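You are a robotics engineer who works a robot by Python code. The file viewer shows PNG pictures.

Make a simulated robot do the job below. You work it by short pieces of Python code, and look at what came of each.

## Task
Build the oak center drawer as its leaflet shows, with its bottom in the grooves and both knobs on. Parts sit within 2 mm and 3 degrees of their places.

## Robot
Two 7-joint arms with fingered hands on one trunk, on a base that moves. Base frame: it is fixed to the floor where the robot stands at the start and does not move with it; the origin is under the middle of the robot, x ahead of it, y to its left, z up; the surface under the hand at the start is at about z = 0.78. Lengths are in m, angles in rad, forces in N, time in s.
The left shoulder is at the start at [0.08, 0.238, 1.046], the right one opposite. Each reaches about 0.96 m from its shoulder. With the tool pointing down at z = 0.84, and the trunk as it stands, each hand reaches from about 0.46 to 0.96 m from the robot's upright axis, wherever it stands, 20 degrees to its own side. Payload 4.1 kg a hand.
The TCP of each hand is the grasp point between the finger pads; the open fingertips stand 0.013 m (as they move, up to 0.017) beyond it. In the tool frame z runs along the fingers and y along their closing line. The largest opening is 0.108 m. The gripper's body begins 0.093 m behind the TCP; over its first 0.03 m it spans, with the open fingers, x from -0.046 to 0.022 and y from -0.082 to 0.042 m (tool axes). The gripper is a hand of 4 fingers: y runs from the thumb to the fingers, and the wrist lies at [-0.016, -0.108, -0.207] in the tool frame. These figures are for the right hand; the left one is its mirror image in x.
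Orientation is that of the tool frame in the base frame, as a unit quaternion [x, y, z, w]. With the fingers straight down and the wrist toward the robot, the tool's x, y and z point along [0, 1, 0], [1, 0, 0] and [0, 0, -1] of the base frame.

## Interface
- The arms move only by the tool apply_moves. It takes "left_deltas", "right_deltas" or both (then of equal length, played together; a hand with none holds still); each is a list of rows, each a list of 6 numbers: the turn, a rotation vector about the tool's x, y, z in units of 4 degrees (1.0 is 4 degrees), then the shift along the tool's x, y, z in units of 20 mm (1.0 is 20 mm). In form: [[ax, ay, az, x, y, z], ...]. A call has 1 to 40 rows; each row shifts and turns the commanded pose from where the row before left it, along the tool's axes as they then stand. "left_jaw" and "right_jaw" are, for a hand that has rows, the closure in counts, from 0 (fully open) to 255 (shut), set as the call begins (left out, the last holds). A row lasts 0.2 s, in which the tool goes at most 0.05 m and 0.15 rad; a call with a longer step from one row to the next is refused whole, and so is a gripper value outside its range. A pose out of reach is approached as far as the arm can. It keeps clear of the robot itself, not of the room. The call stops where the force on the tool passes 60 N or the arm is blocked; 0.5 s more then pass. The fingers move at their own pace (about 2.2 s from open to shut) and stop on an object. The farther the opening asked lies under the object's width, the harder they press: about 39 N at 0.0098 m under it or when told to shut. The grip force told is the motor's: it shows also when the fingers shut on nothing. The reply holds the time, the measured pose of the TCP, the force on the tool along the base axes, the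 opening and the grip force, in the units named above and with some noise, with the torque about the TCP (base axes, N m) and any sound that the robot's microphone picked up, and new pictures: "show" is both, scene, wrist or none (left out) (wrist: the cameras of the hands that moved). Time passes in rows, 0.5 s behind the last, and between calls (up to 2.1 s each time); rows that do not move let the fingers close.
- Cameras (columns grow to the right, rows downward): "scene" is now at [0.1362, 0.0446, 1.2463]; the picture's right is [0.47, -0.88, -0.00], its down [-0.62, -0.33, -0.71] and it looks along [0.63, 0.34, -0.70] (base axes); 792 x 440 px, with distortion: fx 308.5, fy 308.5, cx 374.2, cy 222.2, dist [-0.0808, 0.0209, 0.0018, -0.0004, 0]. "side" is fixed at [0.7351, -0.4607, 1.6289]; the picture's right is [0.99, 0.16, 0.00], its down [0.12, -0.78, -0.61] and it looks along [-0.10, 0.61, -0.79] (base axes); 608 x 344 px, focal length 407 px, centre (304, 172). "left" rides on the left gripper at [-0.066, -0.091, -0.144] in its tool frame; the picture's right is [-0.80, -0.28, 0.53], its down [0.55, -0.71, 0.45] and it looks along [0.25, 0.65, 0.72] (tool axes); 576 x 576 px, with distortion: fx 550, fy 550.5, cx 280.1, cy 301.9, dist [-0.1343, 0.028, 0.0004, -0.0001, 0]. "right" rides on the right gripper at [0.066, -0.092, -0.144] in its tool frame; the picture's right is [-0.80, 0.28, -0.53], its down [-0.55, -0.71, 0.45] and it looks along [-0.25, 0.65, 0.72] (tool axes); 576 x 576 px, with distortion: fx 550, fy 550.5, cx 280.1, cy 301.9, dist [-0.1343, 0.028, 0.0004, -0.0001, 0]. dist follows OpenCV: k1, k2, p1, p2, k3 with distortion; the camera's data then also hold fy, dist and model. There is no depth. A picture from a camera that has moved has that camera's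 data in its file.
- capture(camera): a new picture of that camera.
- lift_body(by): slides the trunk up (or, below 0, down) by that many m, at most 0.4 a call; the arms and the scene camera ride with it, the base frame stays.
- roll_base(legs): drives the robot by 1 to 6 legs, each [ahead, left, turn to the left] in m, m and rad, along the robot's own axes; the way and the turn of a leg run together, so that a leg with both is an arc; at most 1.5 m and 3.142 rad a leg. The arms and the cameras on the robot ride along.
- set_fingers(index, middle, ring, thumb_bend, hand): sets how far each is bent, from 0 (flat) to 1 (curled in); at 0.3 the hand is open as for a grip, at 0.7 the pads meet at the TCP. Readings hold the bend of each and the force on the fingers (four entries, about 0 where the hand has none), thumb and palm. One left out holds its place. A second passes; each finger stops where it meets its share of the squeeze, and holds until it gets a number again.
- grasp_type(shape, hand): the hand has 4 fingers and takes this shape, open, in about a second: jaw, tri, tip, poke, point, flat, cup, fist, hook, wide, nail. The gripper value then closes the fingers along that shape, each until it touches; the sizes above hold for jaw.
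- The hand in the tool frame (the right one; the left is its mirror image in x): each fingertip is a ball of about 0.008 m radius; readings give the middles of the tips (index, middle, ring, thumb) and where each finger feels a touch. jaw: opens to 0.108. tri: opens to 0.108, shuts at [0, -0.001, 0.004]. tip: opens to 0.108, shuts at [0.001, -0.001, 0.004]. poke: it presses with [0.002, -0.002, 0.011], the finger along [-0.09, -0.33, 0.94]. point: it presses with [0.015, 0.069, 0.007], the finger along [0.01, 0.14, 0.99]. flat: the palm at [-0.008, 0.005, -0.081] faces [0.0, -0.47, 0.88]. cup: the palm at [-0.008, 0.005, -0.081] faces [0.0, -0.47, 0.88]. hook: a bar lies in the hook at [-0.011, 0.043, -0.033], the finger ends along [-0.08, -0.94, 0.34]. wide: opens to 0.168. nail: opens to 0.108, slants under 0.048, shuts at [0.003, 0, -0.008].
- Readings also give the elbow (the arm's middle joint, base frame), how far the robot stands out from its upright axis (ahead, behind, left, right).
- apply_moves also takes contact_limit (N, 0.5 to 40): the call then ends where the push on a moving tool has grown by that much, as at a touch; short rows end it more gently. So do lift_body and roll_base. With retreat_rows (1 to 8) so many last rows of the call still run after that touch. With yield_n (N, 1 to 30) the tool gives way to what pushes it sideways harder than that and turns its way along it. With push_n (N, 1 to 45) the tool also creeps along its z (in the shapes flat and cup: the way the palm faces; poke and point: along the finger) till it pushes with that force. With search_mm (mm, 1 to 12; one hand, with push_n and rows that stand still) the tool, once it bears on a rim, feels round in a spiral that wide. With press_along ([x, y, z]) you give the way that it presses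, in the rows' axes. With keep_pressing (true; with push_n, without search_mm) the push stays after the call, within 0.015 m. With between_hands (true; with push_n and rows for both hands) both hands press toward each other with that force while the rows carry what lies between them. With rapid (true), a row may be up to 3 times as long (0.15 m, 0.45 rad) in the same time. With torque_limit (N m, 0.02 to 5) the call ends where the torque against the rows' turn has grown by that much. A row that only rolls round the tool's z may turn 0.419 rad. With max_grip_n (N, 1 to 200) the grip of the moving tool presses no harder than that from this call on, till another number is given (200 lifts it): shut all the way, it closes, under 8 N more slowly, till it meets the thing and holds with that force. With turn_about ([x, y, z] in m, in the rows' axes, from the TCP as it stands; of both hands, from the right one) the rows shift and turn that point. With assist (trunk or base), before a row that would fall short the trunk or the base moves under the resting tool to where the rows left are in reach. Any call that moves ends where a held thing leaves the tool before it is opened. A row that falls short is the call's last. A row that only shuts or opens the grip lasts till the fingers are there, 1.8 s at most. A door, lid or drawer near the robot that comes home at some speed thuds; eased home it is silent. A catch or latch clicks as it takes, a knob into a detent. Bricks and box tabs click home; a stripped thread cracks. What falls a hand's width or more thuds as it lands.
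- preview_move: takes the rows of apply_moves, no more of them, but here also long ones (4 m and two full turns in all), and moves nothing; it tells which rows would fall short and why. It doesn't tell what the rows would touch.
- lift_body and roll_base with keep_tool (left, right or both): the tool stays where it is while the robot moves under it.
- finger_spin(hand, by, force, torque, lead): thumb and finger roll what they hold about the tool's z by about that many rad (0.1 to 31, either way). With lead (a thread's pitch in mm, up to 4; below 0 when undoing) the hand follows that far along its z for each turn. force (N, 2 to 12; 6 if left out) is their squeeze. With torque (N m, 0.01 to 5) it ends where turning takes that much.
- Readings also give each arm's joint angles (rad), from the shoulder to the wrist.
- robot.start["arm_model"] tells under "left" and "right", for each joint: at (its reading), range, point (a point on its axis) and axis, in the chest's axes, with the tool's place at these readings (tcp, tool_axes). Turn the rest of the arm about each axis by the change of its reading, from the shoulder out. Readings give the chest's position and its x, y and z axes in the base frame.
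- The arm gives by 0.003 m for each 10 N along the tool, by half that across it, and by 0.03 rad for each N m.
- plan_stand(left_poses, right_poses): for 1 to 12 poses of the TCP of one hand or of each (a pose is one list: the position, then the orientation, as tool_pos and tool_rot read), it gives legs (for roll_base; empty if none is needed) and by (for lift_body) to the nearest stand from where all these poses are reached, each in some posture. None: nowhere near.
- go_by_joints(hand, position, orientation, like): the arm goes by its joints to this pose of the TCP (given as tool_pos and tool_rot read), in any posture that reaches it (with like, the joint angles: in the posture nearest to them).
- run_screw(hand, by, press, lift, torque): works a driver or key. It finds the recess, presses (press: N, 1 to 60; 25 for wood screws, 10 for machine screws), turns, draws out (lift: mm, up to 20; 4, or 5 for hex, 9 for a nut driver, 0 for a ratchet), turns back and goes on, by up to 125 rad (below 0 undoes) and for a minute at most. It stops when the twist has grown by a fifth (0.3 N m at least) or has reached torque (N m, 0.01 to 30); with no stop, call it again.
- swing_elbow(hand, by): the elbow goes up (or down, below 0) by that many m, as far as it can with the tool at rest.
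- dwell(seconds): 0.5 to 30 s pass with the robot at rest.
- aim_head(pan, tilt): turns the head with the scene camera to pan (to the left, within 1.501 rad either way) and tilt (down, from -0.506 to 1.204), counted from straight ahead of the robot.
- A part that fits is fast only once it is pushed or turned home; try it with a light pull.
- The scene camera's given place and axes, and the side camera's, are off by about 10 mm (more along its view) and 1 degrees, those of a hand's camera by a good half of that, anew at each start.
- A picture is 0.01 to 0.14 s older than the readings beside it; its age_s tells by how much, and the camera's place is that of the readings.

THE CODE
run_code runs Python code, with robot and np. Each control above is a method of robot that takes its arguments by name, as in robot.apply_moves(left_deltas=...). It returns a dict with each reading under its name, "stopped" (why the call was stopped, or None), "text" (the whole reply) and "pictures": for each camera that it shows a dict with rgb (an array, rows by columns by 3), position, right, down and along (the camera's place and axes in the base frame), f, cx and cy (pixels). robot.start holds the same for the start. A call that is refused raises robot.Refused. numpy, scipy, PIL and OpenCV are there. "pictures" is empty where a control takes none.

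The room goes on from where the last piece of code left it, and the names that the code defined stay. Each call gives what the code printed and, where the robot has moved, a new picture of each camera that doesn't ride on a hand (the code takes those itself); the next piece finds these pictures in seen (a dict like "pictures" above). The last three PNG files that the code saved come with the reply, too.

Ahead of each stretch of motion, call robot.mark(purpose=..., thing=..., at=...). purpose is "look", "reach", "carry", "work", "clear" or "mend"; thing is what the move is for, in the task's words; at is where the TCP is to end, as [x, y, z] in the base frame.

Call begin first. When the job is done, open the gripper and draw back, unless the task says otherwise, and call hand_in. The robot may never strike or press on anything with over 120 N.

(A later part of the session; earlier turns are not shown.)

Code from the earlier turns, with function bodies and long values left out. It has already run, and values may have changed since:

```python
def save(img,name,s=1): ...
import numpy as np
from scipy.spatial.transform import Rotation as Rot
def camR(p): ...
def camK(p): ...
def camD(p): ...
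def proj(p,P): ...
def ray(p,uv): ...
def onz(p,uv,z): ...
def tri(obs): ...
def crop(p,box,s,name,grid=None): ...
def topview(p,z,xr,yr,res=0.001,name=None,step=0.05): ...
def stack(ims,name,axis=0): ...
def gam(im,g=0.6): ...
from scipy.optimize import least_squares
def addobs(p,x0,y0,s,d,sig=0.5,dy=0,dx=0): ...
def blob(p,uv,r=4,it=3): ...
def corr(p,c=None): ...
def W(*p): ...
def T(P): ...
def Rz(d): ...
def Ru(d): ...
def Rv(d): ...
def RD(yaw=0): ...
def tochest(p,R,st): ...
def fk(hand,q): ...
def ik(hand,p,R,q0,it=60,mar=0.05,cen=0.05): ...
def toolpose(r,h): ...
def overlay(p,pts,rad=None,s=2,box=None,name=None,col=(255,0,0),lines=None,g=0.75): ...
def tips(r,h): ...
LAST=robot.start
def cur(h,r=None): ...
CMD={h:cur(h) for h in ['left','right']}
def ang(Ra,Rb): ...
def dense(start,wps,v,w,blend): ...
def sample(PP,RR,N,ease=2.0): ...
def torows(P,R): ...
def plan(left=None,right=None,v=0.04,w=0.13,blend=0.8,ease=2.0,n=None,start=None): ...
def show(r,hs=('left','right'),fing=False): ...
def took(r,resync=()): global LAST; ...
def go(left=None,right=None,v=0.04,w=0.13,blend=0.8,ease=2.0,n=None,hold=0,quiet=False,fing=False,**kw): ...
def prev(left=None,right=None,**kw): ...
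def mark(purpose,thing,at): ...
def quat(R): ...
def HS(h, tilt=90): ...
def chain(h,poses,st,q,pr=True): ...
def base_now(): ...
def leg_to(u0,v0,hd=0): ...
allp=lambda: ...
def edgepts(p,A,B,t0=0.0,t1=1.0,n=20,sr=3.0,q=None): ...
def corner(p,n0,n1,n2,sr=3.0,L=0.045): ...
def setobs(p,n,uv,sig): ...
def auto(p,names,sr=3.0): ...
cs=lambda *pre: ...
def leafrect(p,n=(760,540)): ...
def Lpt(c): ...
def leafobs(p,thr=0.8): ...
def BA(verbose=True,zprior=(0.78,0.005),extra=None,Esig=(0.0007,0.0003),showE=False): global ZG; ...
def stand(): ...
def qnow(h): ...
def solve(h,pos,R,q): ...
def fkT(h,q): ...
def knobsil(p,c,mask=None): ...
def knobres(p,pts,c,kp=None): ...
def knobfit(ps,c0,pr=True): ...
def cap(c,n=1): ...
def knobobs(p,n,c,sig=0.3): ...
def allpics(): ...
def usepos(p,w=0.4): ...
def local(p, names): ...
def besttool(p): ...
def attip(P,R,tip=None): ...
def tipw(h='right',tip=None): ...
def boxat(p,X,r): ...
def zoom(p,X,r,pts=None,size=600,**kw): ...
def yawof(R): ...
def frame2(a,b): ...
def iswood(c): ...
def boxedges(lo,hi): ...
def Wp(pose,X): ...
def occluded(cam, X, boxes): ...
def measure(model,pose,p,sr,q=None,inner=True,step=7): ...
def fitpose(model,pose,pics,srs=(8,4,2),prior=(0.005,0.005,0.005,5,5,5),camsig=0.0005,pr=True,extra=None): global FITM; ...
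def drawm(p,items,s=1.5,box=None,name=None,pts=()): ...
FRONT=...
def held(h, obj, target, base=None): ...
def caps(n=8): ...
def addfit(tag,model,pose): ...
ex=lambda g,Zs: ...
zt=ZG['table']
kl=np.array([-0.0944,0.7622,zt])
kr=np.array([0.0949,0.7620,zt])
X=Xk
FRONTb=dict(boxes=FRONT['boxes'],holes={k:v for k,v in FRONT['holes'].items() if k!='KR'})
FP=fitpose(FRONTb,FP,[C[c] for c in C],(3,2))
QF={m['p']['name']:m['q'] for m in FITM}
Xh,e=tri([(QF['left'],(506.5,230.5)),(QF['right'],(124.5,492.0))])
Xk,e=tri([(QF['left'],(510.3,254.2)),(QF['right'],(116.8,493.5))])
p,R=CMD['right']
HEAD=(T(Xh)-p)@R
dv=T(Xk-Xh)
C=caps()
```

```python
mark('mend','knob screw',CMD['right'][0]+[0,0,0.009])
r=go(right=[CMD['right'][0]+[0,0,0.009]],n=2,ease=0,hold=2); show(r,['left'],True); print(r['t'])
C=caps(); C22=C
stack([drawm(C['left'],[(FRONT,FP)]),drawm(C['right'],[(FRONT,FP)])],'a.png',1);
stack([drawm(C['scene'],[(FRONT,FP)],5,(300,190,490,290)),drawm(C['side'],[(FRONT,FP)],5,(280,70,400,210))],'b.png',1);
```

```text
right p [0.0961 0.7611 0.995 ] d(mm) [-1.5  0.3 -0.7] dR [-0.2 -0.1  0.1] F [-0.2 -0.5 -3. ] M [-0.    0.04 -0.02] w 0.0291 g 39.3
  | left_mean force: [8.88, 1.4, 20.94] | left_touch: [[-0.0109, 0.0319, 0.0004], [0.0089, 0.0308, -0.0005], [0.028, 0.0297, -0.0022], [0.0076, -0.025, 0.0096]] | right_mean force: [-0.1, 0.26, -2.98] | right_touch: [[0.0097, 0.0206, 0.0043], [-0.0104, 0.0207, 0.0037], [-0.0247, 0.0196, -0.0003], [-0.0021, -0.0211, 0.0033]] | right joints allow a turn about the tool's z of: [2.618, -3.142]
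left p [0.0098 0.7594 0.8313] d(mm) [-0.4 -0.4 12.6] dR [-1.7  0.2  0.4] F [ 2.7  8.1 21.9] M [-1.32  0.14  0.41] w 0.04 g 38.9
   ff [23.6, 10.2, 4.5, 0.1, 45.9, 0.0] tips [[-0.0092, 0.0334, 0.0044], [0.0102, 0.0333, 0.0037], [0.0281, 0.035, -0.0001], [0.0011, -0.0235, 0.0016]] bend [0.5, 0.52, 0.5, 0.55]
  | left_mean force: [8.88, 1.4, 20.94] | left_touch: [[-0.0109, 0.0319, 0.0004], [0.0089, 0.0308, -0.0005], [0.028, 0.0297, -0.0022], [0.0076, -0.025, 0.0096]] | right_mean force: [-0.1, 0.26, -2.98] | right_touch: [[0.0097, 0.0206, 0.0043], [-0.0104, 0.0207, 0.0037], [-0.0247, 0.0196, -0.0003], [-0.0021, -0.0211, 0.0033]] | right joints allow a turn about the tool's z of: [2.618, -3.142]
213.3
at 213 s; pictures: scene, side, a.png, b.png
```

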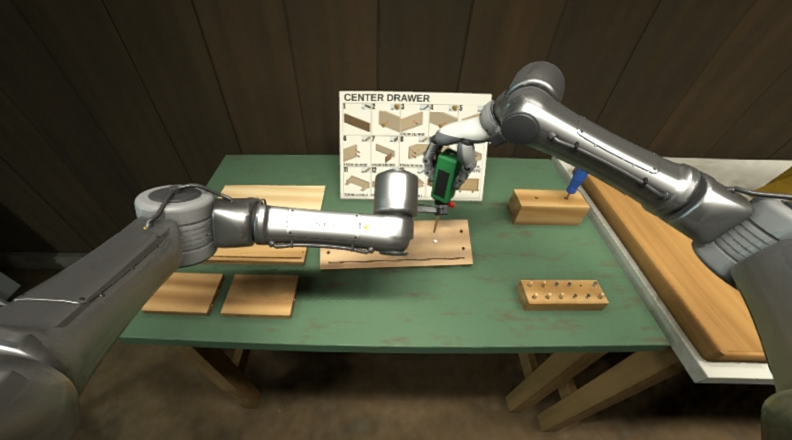

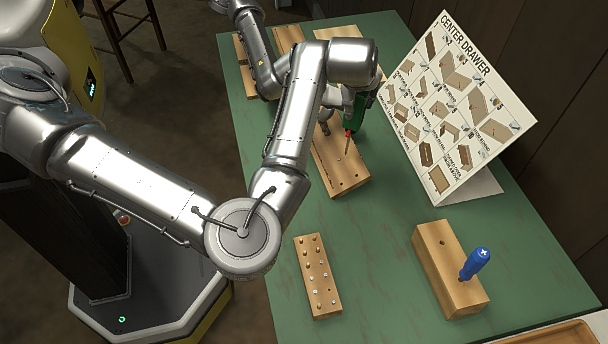

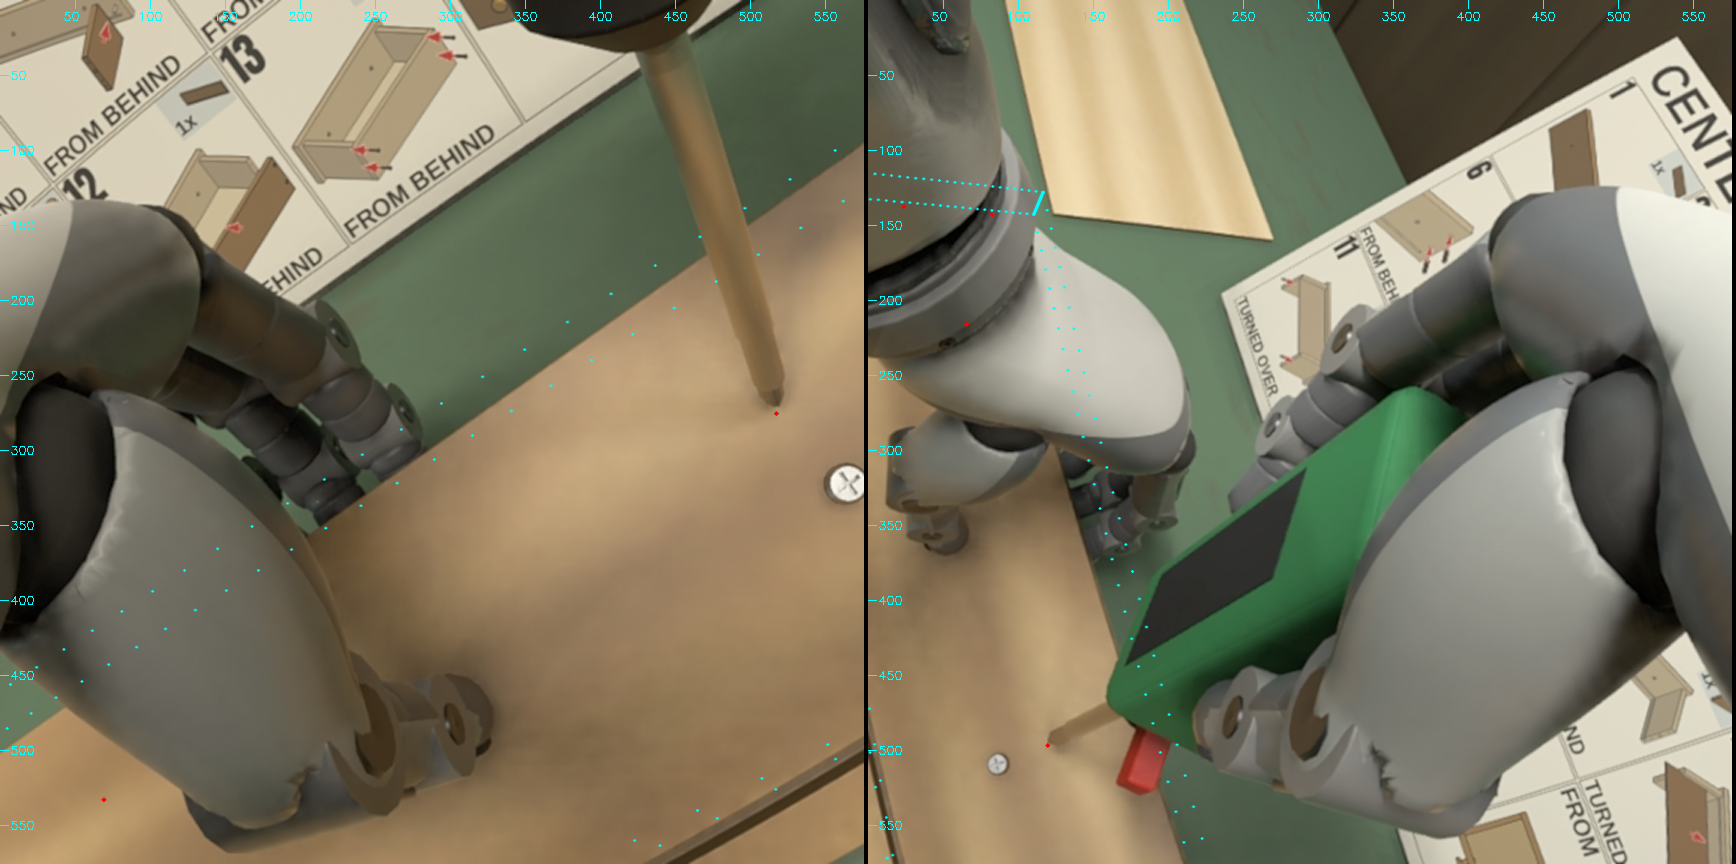

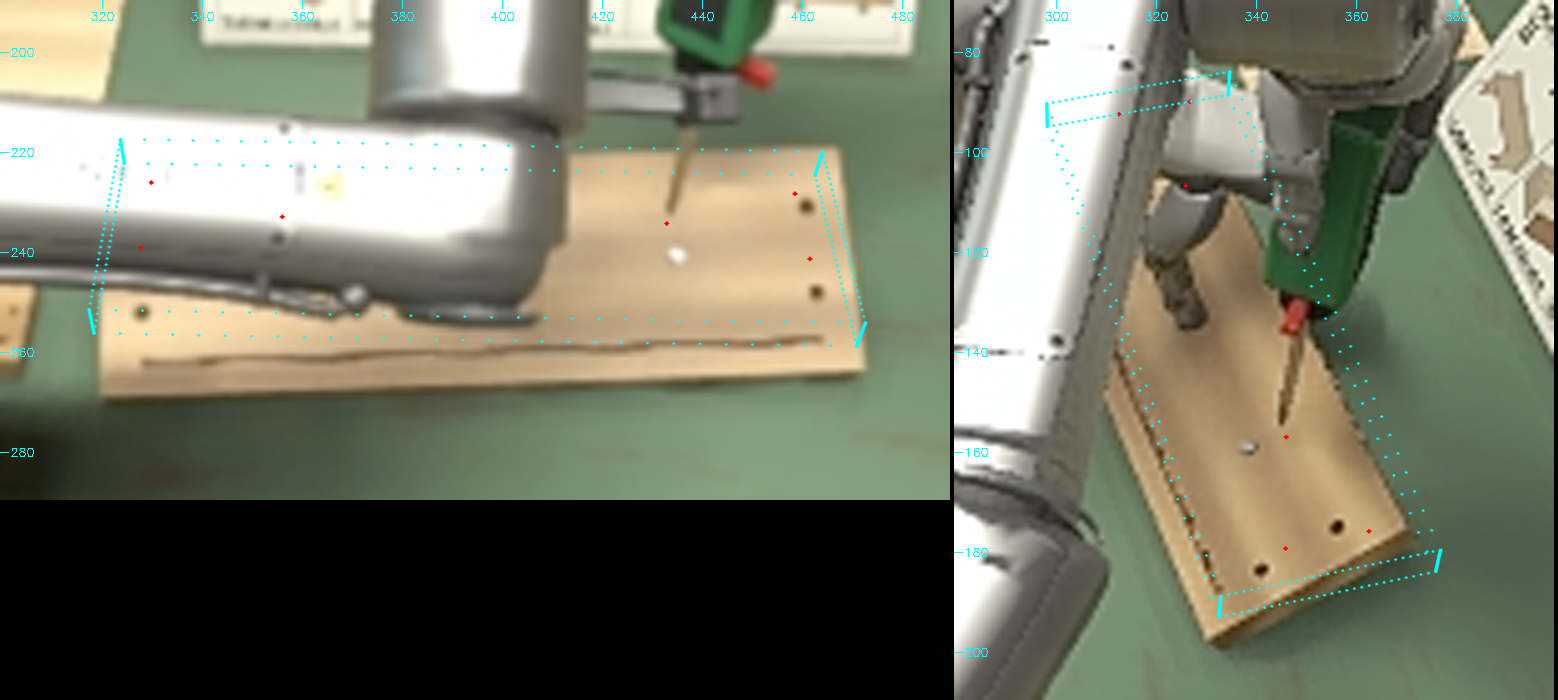

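```python
pts={'FR1':[(C['scene'],(460.7,230.7)),(C['side'],(356.0,174.9))],'FR2':[(C['scene'],(462.7,248)),(C['side'],(340.9,183.5))],'KR':[(C['scene'],(435,240.5)),(C['side'],(338.2,158.8))],'FL2':[(C['scene'],(327.9,251.9))]}
def f(x):
    po=(x[:3],Rot.from_rotvec(x[3:]).as_matrix())
    return np.concatenate([proj(corr(p),Wp(po,FRONT['holes'][n][0]))[0]-uv for n in pts for p,uv in pts[n]])
x=least_squares(f,np.r_[FP[0],0.3,0,0.05]).x
FP=fitpose(FRONTb,(x[:3],Rot.from_rotvec(x[3:]).as_matrix()),list(C.values()),(10,5,2))
for c in [(-0.182,-0.0603,-0.018),(0.182,-0.0603,-0.018),(-0.182,0.0517,-0.018),(0.182,0.0517,-0.018),(-0.095,0,-0.018),(0.095,0,-0.018)]: print(c,T(Wp(FP,c)))
for k in (kl,kr): print('knob top in board axes',(k+[0,0,0.0255]-FP[0])@FP[1])
stack([gam(crop(C['left'],(500,280,576,360),8,None,10)),gam(crop(C['right'],(50,470,130,550),8,None,10))],'a.png',1);
```

```text
fit [0.0033 0.7356 0.8239] rot [27.75  0.89  3.26] sd [0.41 1.34 1.63] [1.14 0.59 0.5 ]
    left 26 edge mad 0.06 holes  cam [0.  0.4 0.3]
    right 0 edge mad 0.00 holes  cam [-0. -0. -0.]
    scene 21 edge mad 0.10 holes [[0.1, 0.2], [-0.1, -0.1], [-0.0, -0.1]] cam [-0.  -0.1 -0. ]
    side 17 edge mad 0.08 holes [[0.0, 0.0], [-0.1, -0.0]] cam [ 0.  -0.1 -0. ]
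(-0.182, -0.0603, -0.018) [-0.1758  0.68    0.7801]
(0.182, -0.0603, -0.018) [0.1875 0.7013 0.7796]
(-0.182, 0.0517, -0.018) [-0.1815  0.779   0.8323]
(0.182, 0.0517, -0.018) [0.1818 0.8002 0.8318]
(-0.095, 0, -0.018) [-0.0921  0.7384  0.8081]
(0.095, 0, -0.018) [0.0976 0.7495 0.8078]
knob top in board axes [-0.0959  0.0204 -0.0305]
knob top in board axes [ 0.093   0.0106 -0.0251]
at 213 s; pictures: a.png
```

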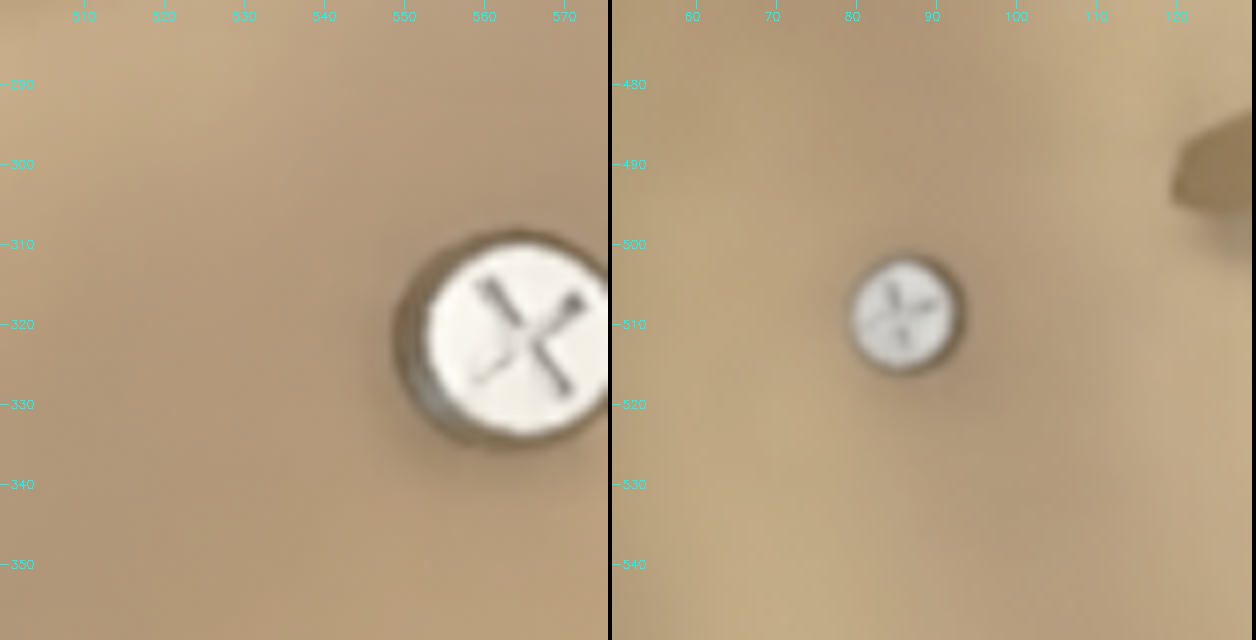

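```python
print([( (T(t)-FP[0])@FP[1]).round(4) for t in tips(LAST,'left')])
mark('mend','front board',CMD['left'][0]+[0,-0.1,0.005])
go(right=[CMD['right'][0]+[0,0,0.04],CMD['right'][0]+[0.05,0.01,0.07]],v=0.03,ease=1,quiet=True)
c0=CMD['left'][0].copy()
r=go(left=[c0+[0,-0.01,0.003],c0+[0,-0.10,0.003]],v=0.012,fing=True)
C=caps(); C23=C
stack([overlay(C['left'],[W(kl),W(kr)],s=1.5),overlay(C['right'],[W(kl),W(kr)],s=1.5)],'a.png',1);
```

```text
[array([ 0.0189,  0.0509, -0.0239]), array([-0.0005,  0.0517, -0.0243]), array([-0.0184,  0.0555, -0.0227]), array([0.0056, 0.0029, 0.0057])]
left p [0.0117 0.6605 0.833 ] d(mm) [ 1.5  0.8 11.3] dR [ 1.6 -0.1 -0.2] F [ 3.4  4.9 19. ] M [ 0.57 -0.05 -0.02] w 0.0232 g 38.9
   ff [23.3, 11.0, 3.9, 0.1, 27.8, 0.0] tips [[-0.01, 0.0201, 0.0037], [0.0102, 0.0195, 0.0021], [0.027, 0.0191, -0.0007], [-0.0024, -0.0099, 0.0]] bend [0.61, 0.63, 0.63, 0.63]
  | left_touch: [[-0.0108, 0.0158, 0.0054], [0.0088, 0.0159, 0.0051], [0.0273, 0.0136, -0.0008], [-0.0011, -0.0047, -0.002]] | right_touch: [[0.0095, 0.0201, 0.0041], [-0.0095, 0.0207, 0.0032], [-0.024, 0.0206, -0.0001], [-0.0017, -0.0206, 0.0026]] | left joints allow a turn about the tool's z of: [1.571, -1.222]
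at 217 s; pictures: scene, side, a.png
```

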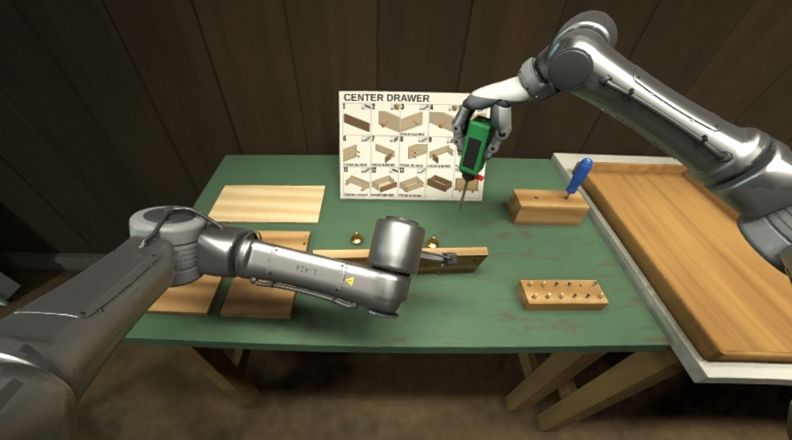

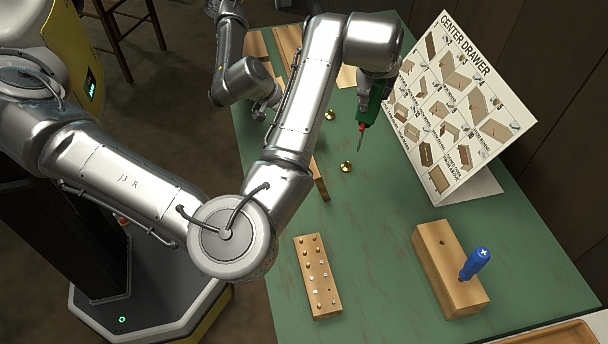

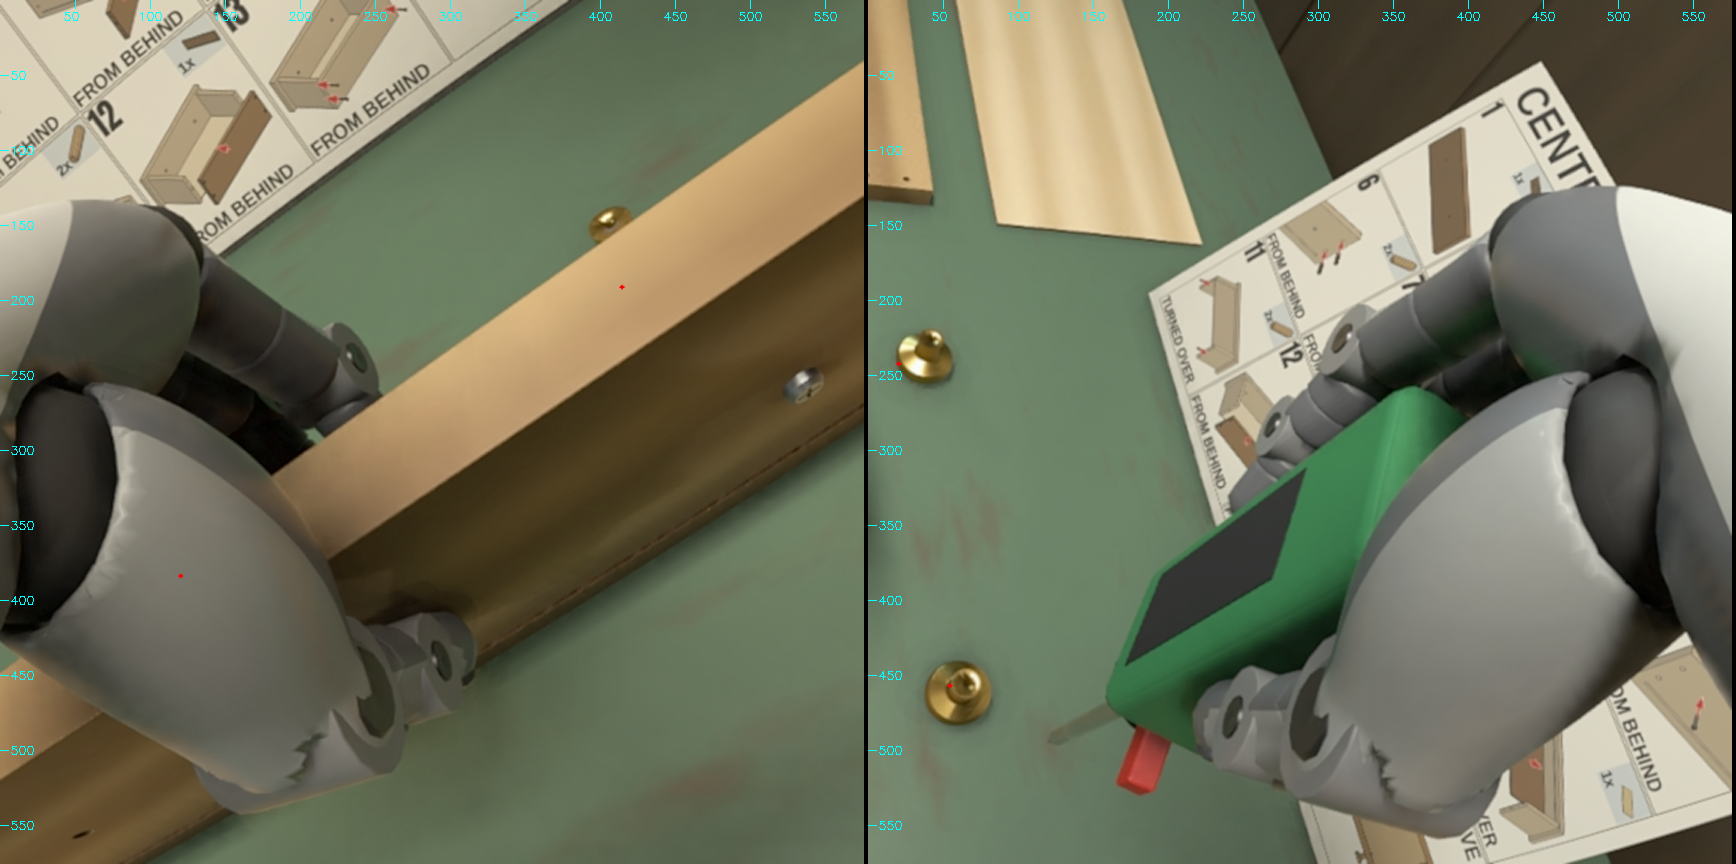

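```python
init=(np.array([0.005,0.655,0.84]),Rz(1)@Ru(108))
pts=[(C['left'],(535,257),(0.095,0,0.0015)),(C['left'],(55,556),(-0.095,0,0)),(C['scene'],(487,247.5),(0.1821,0.0517,-0.018)),(C['scene'],(488.5,255),(0.1821,0.0517,0))]
def f(x):
    po=(x[:3],Rot.from_rotvec(x[3:]).as_matrix())
    return np.r_[np.concatenate([proj(corr(p),Wp(po,X))[0]-uv for p,uv,X in pts]),[(T(Wp(po,(s*0.18,-0.0603,0)))[2]-zt)*1000 for s in(-1,1)]]
s=least_squares(f,np.r_[init[0],Rot.from_matrix(init[1]).as_rotvec()]); x=s.x; print(s.fun.round(1))
FP=fitpose(FRONTb,(x[:3],Rot.from_rotvec(x[3:]).as_matrix()),list(C.values()),(8,4,2))
p,R=cur('left'); print('tips in board',[((T(t)-FP[0])@FP[1]).round(4) for t in tips(LAST,'left')]); print('top edge in tool',(T(Wp(FP,(0,0.0517,0)))-p)@R,(T(Wp(FP,(0,0.0517,-0.018)))-p)@R,'foot',T(Wp(FP,(0,-0.0603,0))))
kl=T(knobfit([C['right']],W(-0.095,0.771,zt))); kr=T(knobfit([C['right']],W(0.098,0.763,zt))); knobfit([C['scene']],W(kl)); knobfit([C['side']],W(kl)); knobfit([C['side']],W(kr))
stack([drawm(C['left'],[(FRONT,FP)]),drawm(C['scene'],[(FRONT,FP)],4,(300,190,510,320))],'a.png',1);
stack([zoom(C['right'],W(kr)+[0,0,0.02],30,[],size=840),zoom(C['left'],W(kr)+[0,0,0.026],21,[],size=840)],'b.png',1);
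```

```text
[ 0.1 -0.3 -0.4  0.1  0.   0.2  0.1  0.8 -0.8 -0.4]
fit [0.0075 0.6547 0.8368] rot [105.64   2.12   1.64] sd [0.53 0.44 0.55] [0.07 0.18 0.16]
    left 54 edge mad 0.07 holes  cam [-0.   0.1  0.3]
    right 0 edge mad 0.00 holes  cam [-0.  0.  0.]
    scene 33 edge mad 0.09 holes [[-0.0, -0.2]] cam [-0.1  0.  -0. ]
    side 16 edge mad 0.23 holes  cam [ 0.1 -0.1 -0.1]
tips in board [array([ 0.0154, -0.0131, -0.0226]), array([-0.0049, -0.0124, -0.0231]), array([-0.0218, -0.0104, -0.024 ]), array([ 0.0063, -0.0027,  0.0053])]
top edge in tool [ 0.0015 -0.0181 -0.0543] [ 0.0021 -0.0006 -0.0586] foot [0.0069 0.671  0.7788]
knob [-0.0947  0.7761  0.781 ] n 80 med 0.06 mad 0.16
knob [0.1003 0.7642 0.781 ] n 90 med 0.11 mad 0.23
knob [-0.0938  0.7736  0.781 ] n 55 med -0.28 mad 0.4
knob [-0.0953  0.7746  0.781 ] n 32 med -0.02 mad 0.21
knob [0.1007 0.7626 0.781 ] n 61 med -0.36 mad 0.36
at 217 s; pictures: a.png, b.png
```

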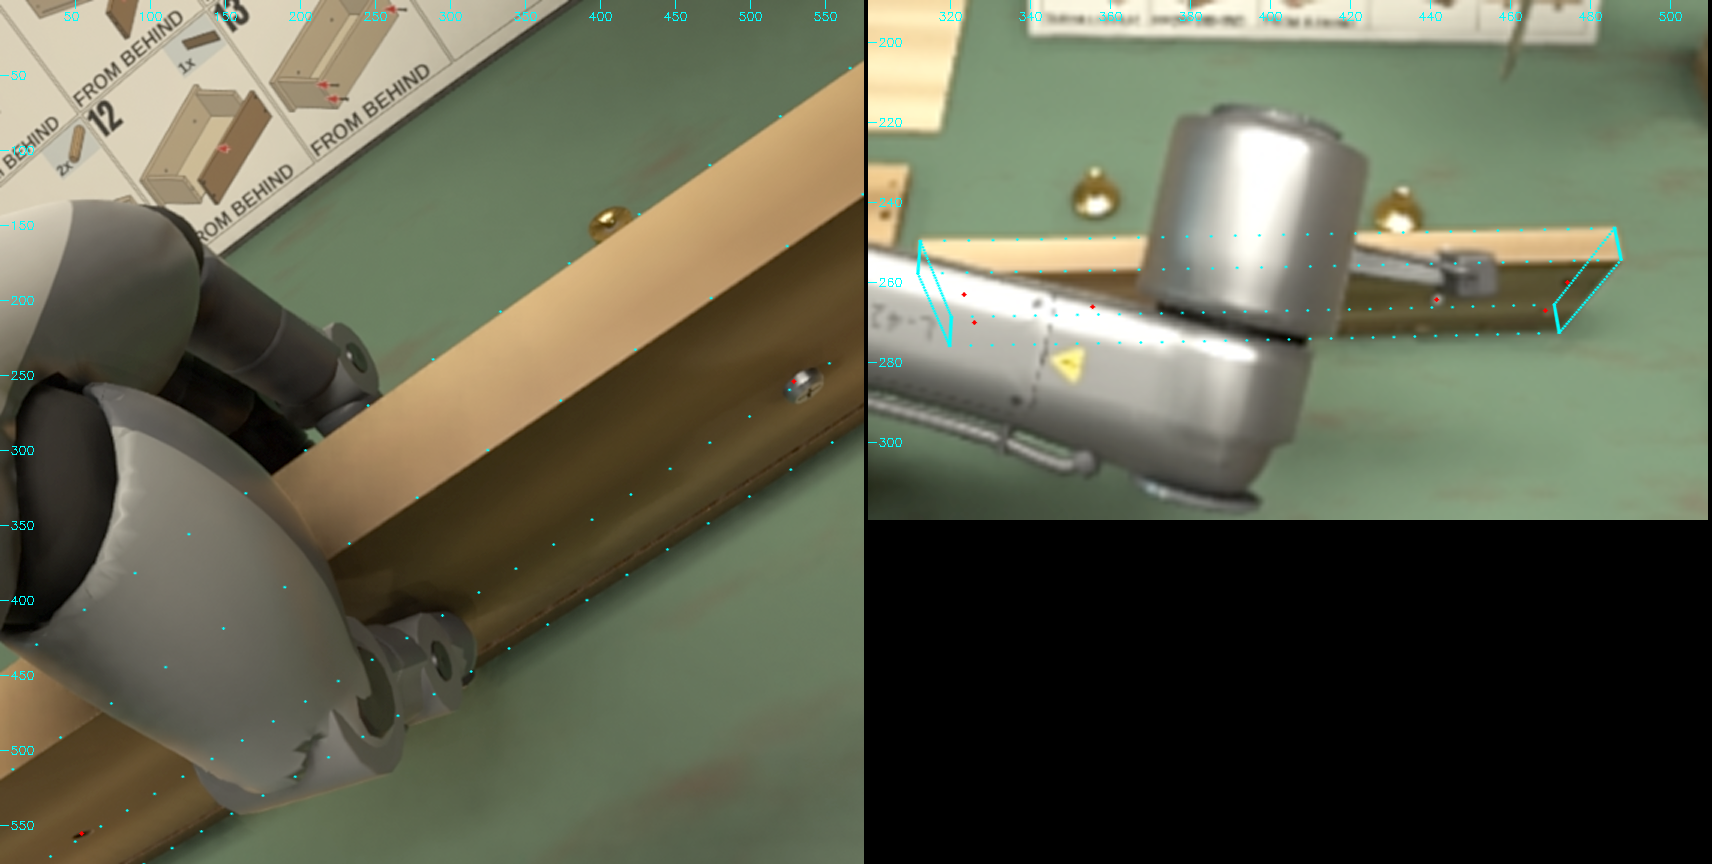

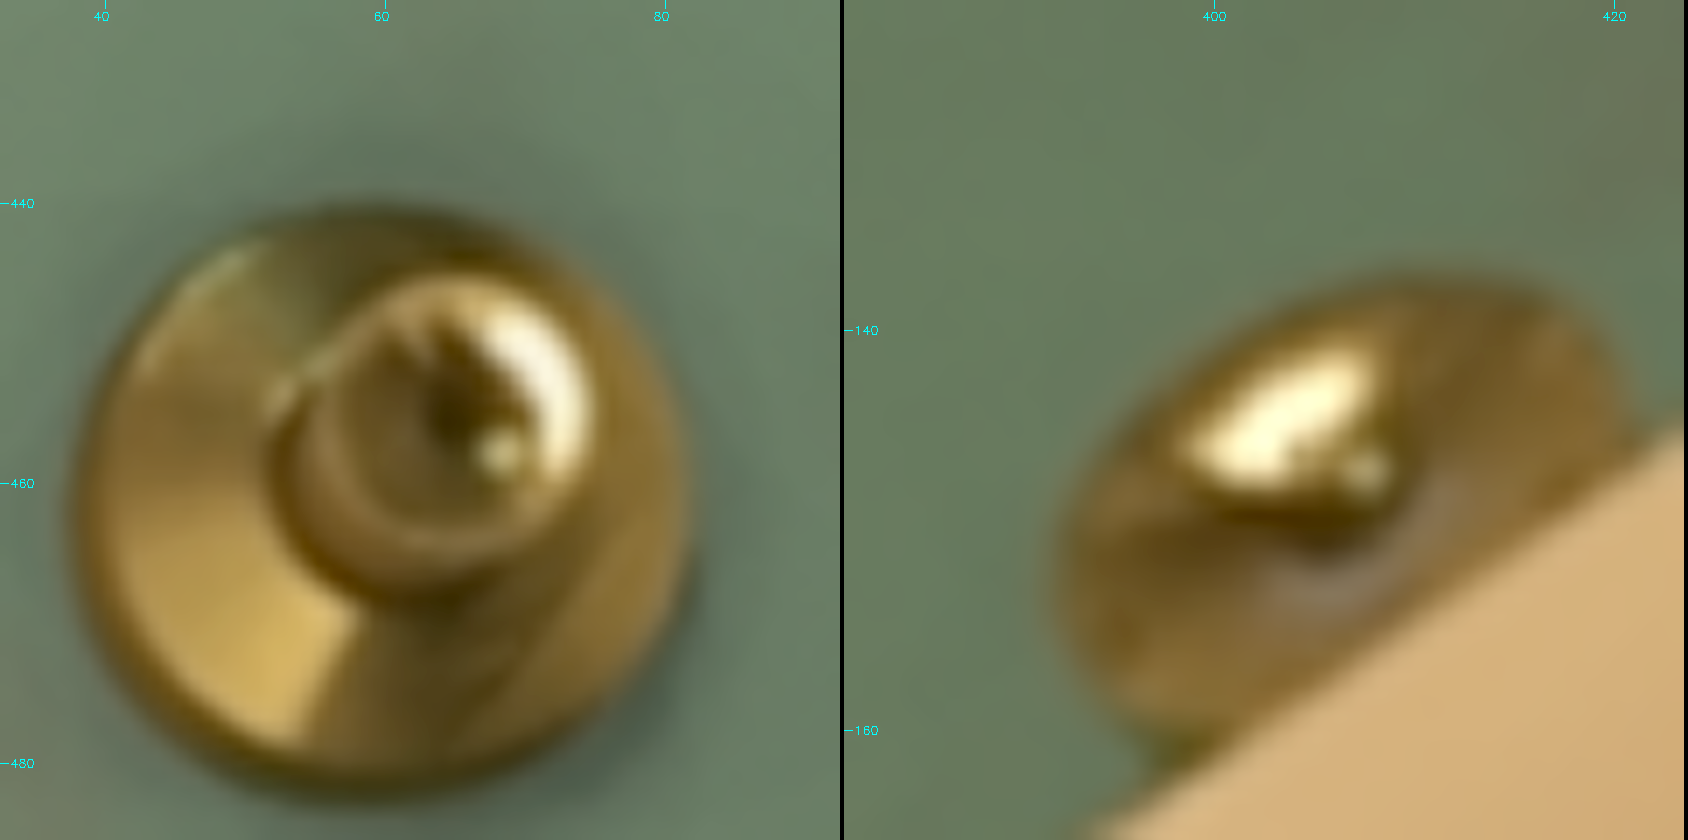

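```python
def Rt_(t): return Ru(-t)@RD(1.0)
tipc=np.array([0.009,0.0195,0.002]); vf=0.615; u0=0.0105
def ball(s,a,t):
    a=np.radians(a); c=np.array([u0-0.009,vf+s*np.cos(a)+0.006*np.sin(a),zt+s*np.sin(a)-0.006*np.cos(a)]); return (c-Rt_(t)@tipc,Rt_(t))
c0=CMD['left'][0].copy()
lay1=[(c0+[0,0,0.016],None),((u0,0.621,0.840),Rt_(33)),((u0,0.621,0.8345),Rt_(33))]
lay2=[ball(0.075,64,33),ball(0.098,55,33),ball(0.1,42,33),ball(0.1,30,33),ball(0.1,18,33),ball(0.1,9.5,33)]
print(ball(0.048,70,33)[0],lay2[-1][0])
prev(left=lay1+lay2,v=0.02)
```

```text
[0.0108 0.6219 0.8362] [0.0108 0.6995 0.8038]
15 rows: every row is in reach
left fingertips at the last pose, as now bent (base frame): [[0.66, 0.264, 0.789], [0.653, 0.283, 0.791], [0.647, 0.299, 0.794], [0.636, 0.263, 0.809]]
at 217 s; pictures: scene, side
```

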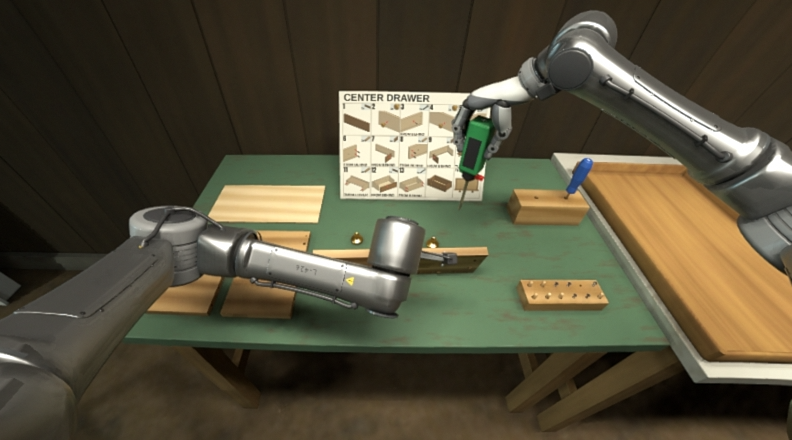

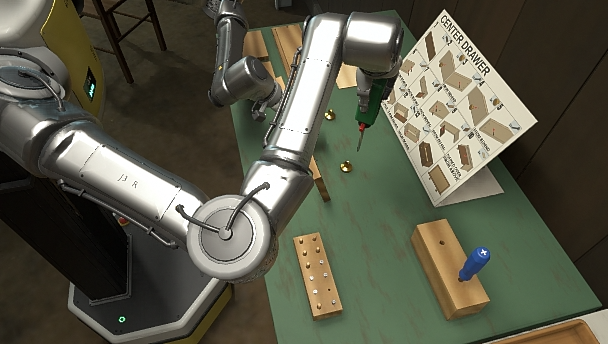

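```python
mark('mend','front board',lay1[-1][0])
go(left=lay1,right=[CMD['right'][0]+[0.045,0,0]],v=0.012,w=0.07,fing=True)
C=caps(); 
FP=fitpose(FRONTb,(np.array([0.007,0.618,0.843]),Rz(1)@Ru(70)),list(C.values()),(20,10,5,2),prior=(0.01,0.01,0.005,15,5,5))
print('foot',T(Wp(FP,(0,-0.0603,-0.018))),'tips in board',[((T(t)-FP[0])@FP[1]).round(4) for t in tips(LAST,'left')])
stack([drawm(C['left'],[(FRONT,FP)]),drawm(C['scene'],[(FRONT,FP)],4,(300,190,510,320))],'a.png',1);
```

```text
left p [0.0097 0.6181 0.8339] d(mm) [-0.8 -2.9 -0.6] dR [-0.   0.3  0. ] F [-1.   0.3 -5.4] M [-0.03  0.   -0.02] w 0.0165 g 38.9
   ff [20.9, 9.6, 4.5, 0.0, 32.0, 0.0] tips [[-0.0104, 0.0179, 0.0048], [0.0111, 0.0184, 0.0036], [0.0273, 0.0167, 0.0001], [-0.0024, -0.0099, 0.0]] bend [0.62, 0.63, 0.63, 0.64]
right p [0.191  0.7721 1.0649] d(mm) [-1.6  1.2 -0.8] dR [-0.2 -0.1  0. ] F [ 0.2 -0.2 -3.4] M [0.01 0.02 0.01] w 0.0291 g 39.2
   ff [20.4, 11.9, 5.2, 0.1, 36.8, 0.1] tips [[0.0111, 0.0241, 0.0036], [-0.0097, 0.0256, 0.0044], [-0.0279, 0.0237, 0.0], [-0.0022, -0.0257, 0.0033]] bend [0.58, 0.57, 0.59, 0.55]
  | left_touch: [[-0.0109, 0.0133, 0.0046], [0.0109, 0.0136, 0.0026], [0.0272, 0.0118, 0.0], [-0.0008, -0.0051, 0.0006]] | right_touch: [[0.0099, 0.0204, 0.0049], [-0.0102, 0.021, 0.0036], [-0.0236, 0.02, -0.0005], [-0.0021, -0.0208, 0.0029]] | left joints allow a turn about the tool's z of: [2.618, -1.745] | right joints allow a turn about the tool's z of: [2.967, -2.793]
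fit [0.0046 0.6161 0.8406] rot [53.98  1.91  4.96] sd [0.33 0.32 0.55] [0.11 0.11 0.05]
    left 64 edge mad 0.13 holes [[-0.1, -0.6]] cam [0.1 0.1 2. ]
    right 0 edge mad 0.00 holes  cam [0. 0. 0.]
    scene 41 edge mad 0.12 holes [[-0.0, -0.4], [0.0, 0.0], [0.0, 2.2], [-0.1, 0.1], [-0.1, 0.0]] cam [-0.1 -0.1 -0.1]
    side 22 edge mad 0.11 holes [[0.3, -0.2], [0.2, -0.1], [-0.8, 0.9]] cam [ 0.   0.1 -0. ]
foot [0.007  0.5953 0.7812] tips in board [array([ 0.0161, -0.009 , -0.0229]), array([-0.0052, -0.0065, -0.0243]), array([-0.0212, -0.0021, -0.0232]), array([ 0.0071, -0.0052,  0.0047])]
at 221 s; pictures: scene, side, a.png
```

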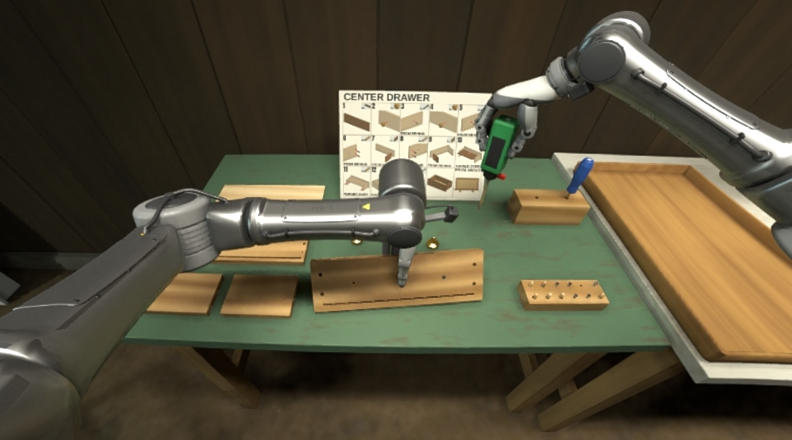

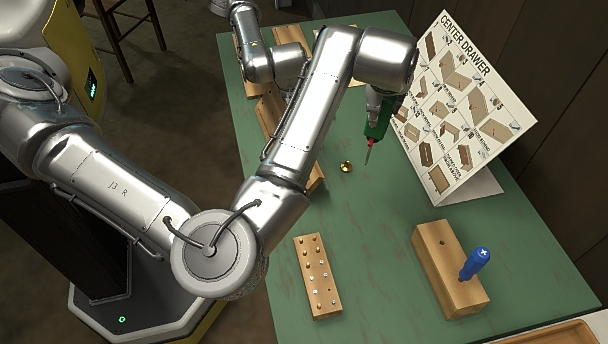

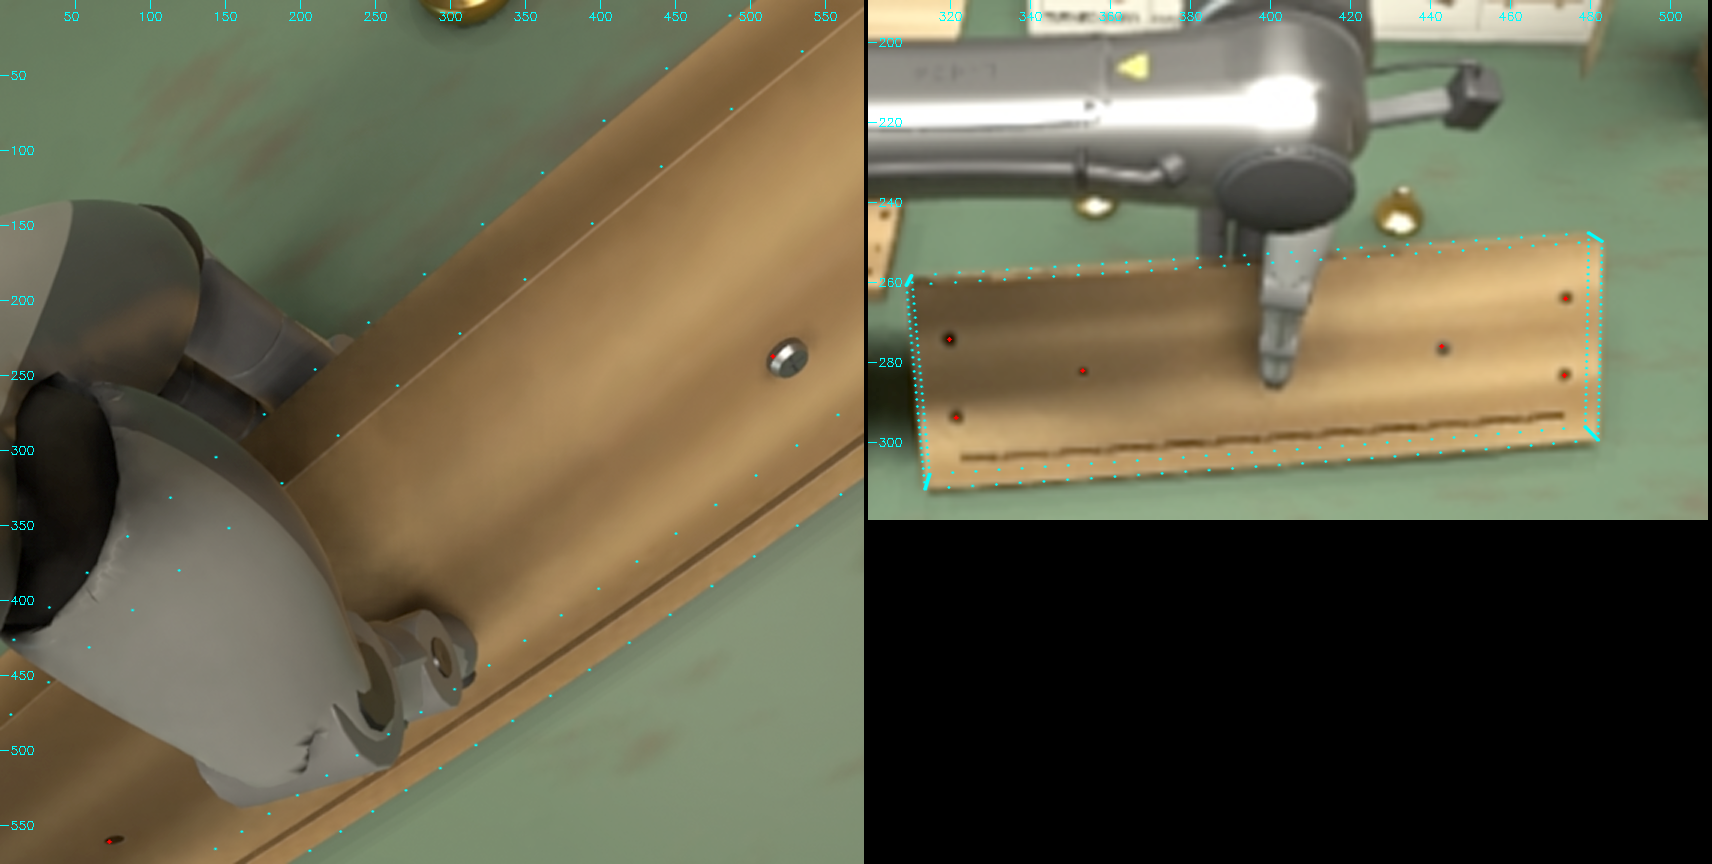

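```python
vf=0.596; tipc=np.array([0.009,0.018,0.003])
go(left=[CMD['left'][0]-[0,0,0.002]],n=1,ease=0,quiet=True)
r=took(robot.set_fingers(thumb_bend=0.25,hand='left')); show(r,['left'],True)
lay2=[ball(0.078,50,33),ball(0.099,42,33),ball(0.1,30,33),ball(0.1,18,33),ball(0.1,10.5,33)]
mark('mend','front board',lay2[-1][0])
go(left=lay2,v=0.007,fing=True)
C=caps(); 
stack([overlay(C['left'],[]),gam(crop(C['scene'],(300,190,510,330),4,None))],'a.png',1) if False else stack([overlay(C['left'],[],s=1.5),gam(crop(C['scene'],(300,190,510,330),4,None))],'a.png',1);
```

```text
left p [0.009  0.6189 0.8313] d(mm) [-1.5 -2.1 -1.2] dR [-0.   0.3  0. ] F [ 0.   1.3 -2. ] M [-0.02 -0.04  0.  ] w 0.0643 g 1.2
   ff [1.1, 0.4, 0.8, 0.1, 0.1, 0.0] tips [[-0.0115, 0.0184, 0.0048], [0.0111, 0.0184, 0.0036], [0.0278, 0.0181, 0.0003], [0.0069, -0.0579, 0.002]] bend [0.6, 0.62, 0.63, 0.33]
  | left_mean force: [0.79, 0.5, -2.25] | left_touch: [[-0.0103, 0.0114, 0.0039], [0.0105, 0.0121, 0.002], [0.0276, 0.0121, -0.0014], -] | right_mean force: [-0.06, -0.4, -3.19] | right_touch: [[0.0104, 0.0202, 0.0039], [-0.0097, 0.021, 0.0048], [-0.0236, 0.0194, 0.0003], [-0.0018, -0.0206, 0.0033]]
left p [0.0091 0.6795 0.8042] d(mm) [-1.7 -2.6 -1.3] dR [0.1 0.2 0.1] F [ 0.3  0.2 -1.1] M [ 0.02 -0.01  0.02] w 0.07 g 0.0
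   ff [0.0, 0.0, 0.0, 0.0, 0.0, 0.0] tips [[-0.0116, 0.0182, 0.005], [0.0111, 0.0184, 0.0036], [0.0285, 0.0169, 0.001], [0.0074, -0.0655, 0.0001]] bend [0.61, 0.63, 0.63, 0.34]
  | right_touch: [[0.0096, 0.0202, 0.0044], [-0.01, 0.0209, 0.0036], [-0.0243, 0.0201, -0.0003], [-0.0021, -0.0216, 0.0036]] | left joints allow a turn about the tool's z of: [1.92, -1.396]
at 227 s; pictures: scene, side, a.png
```

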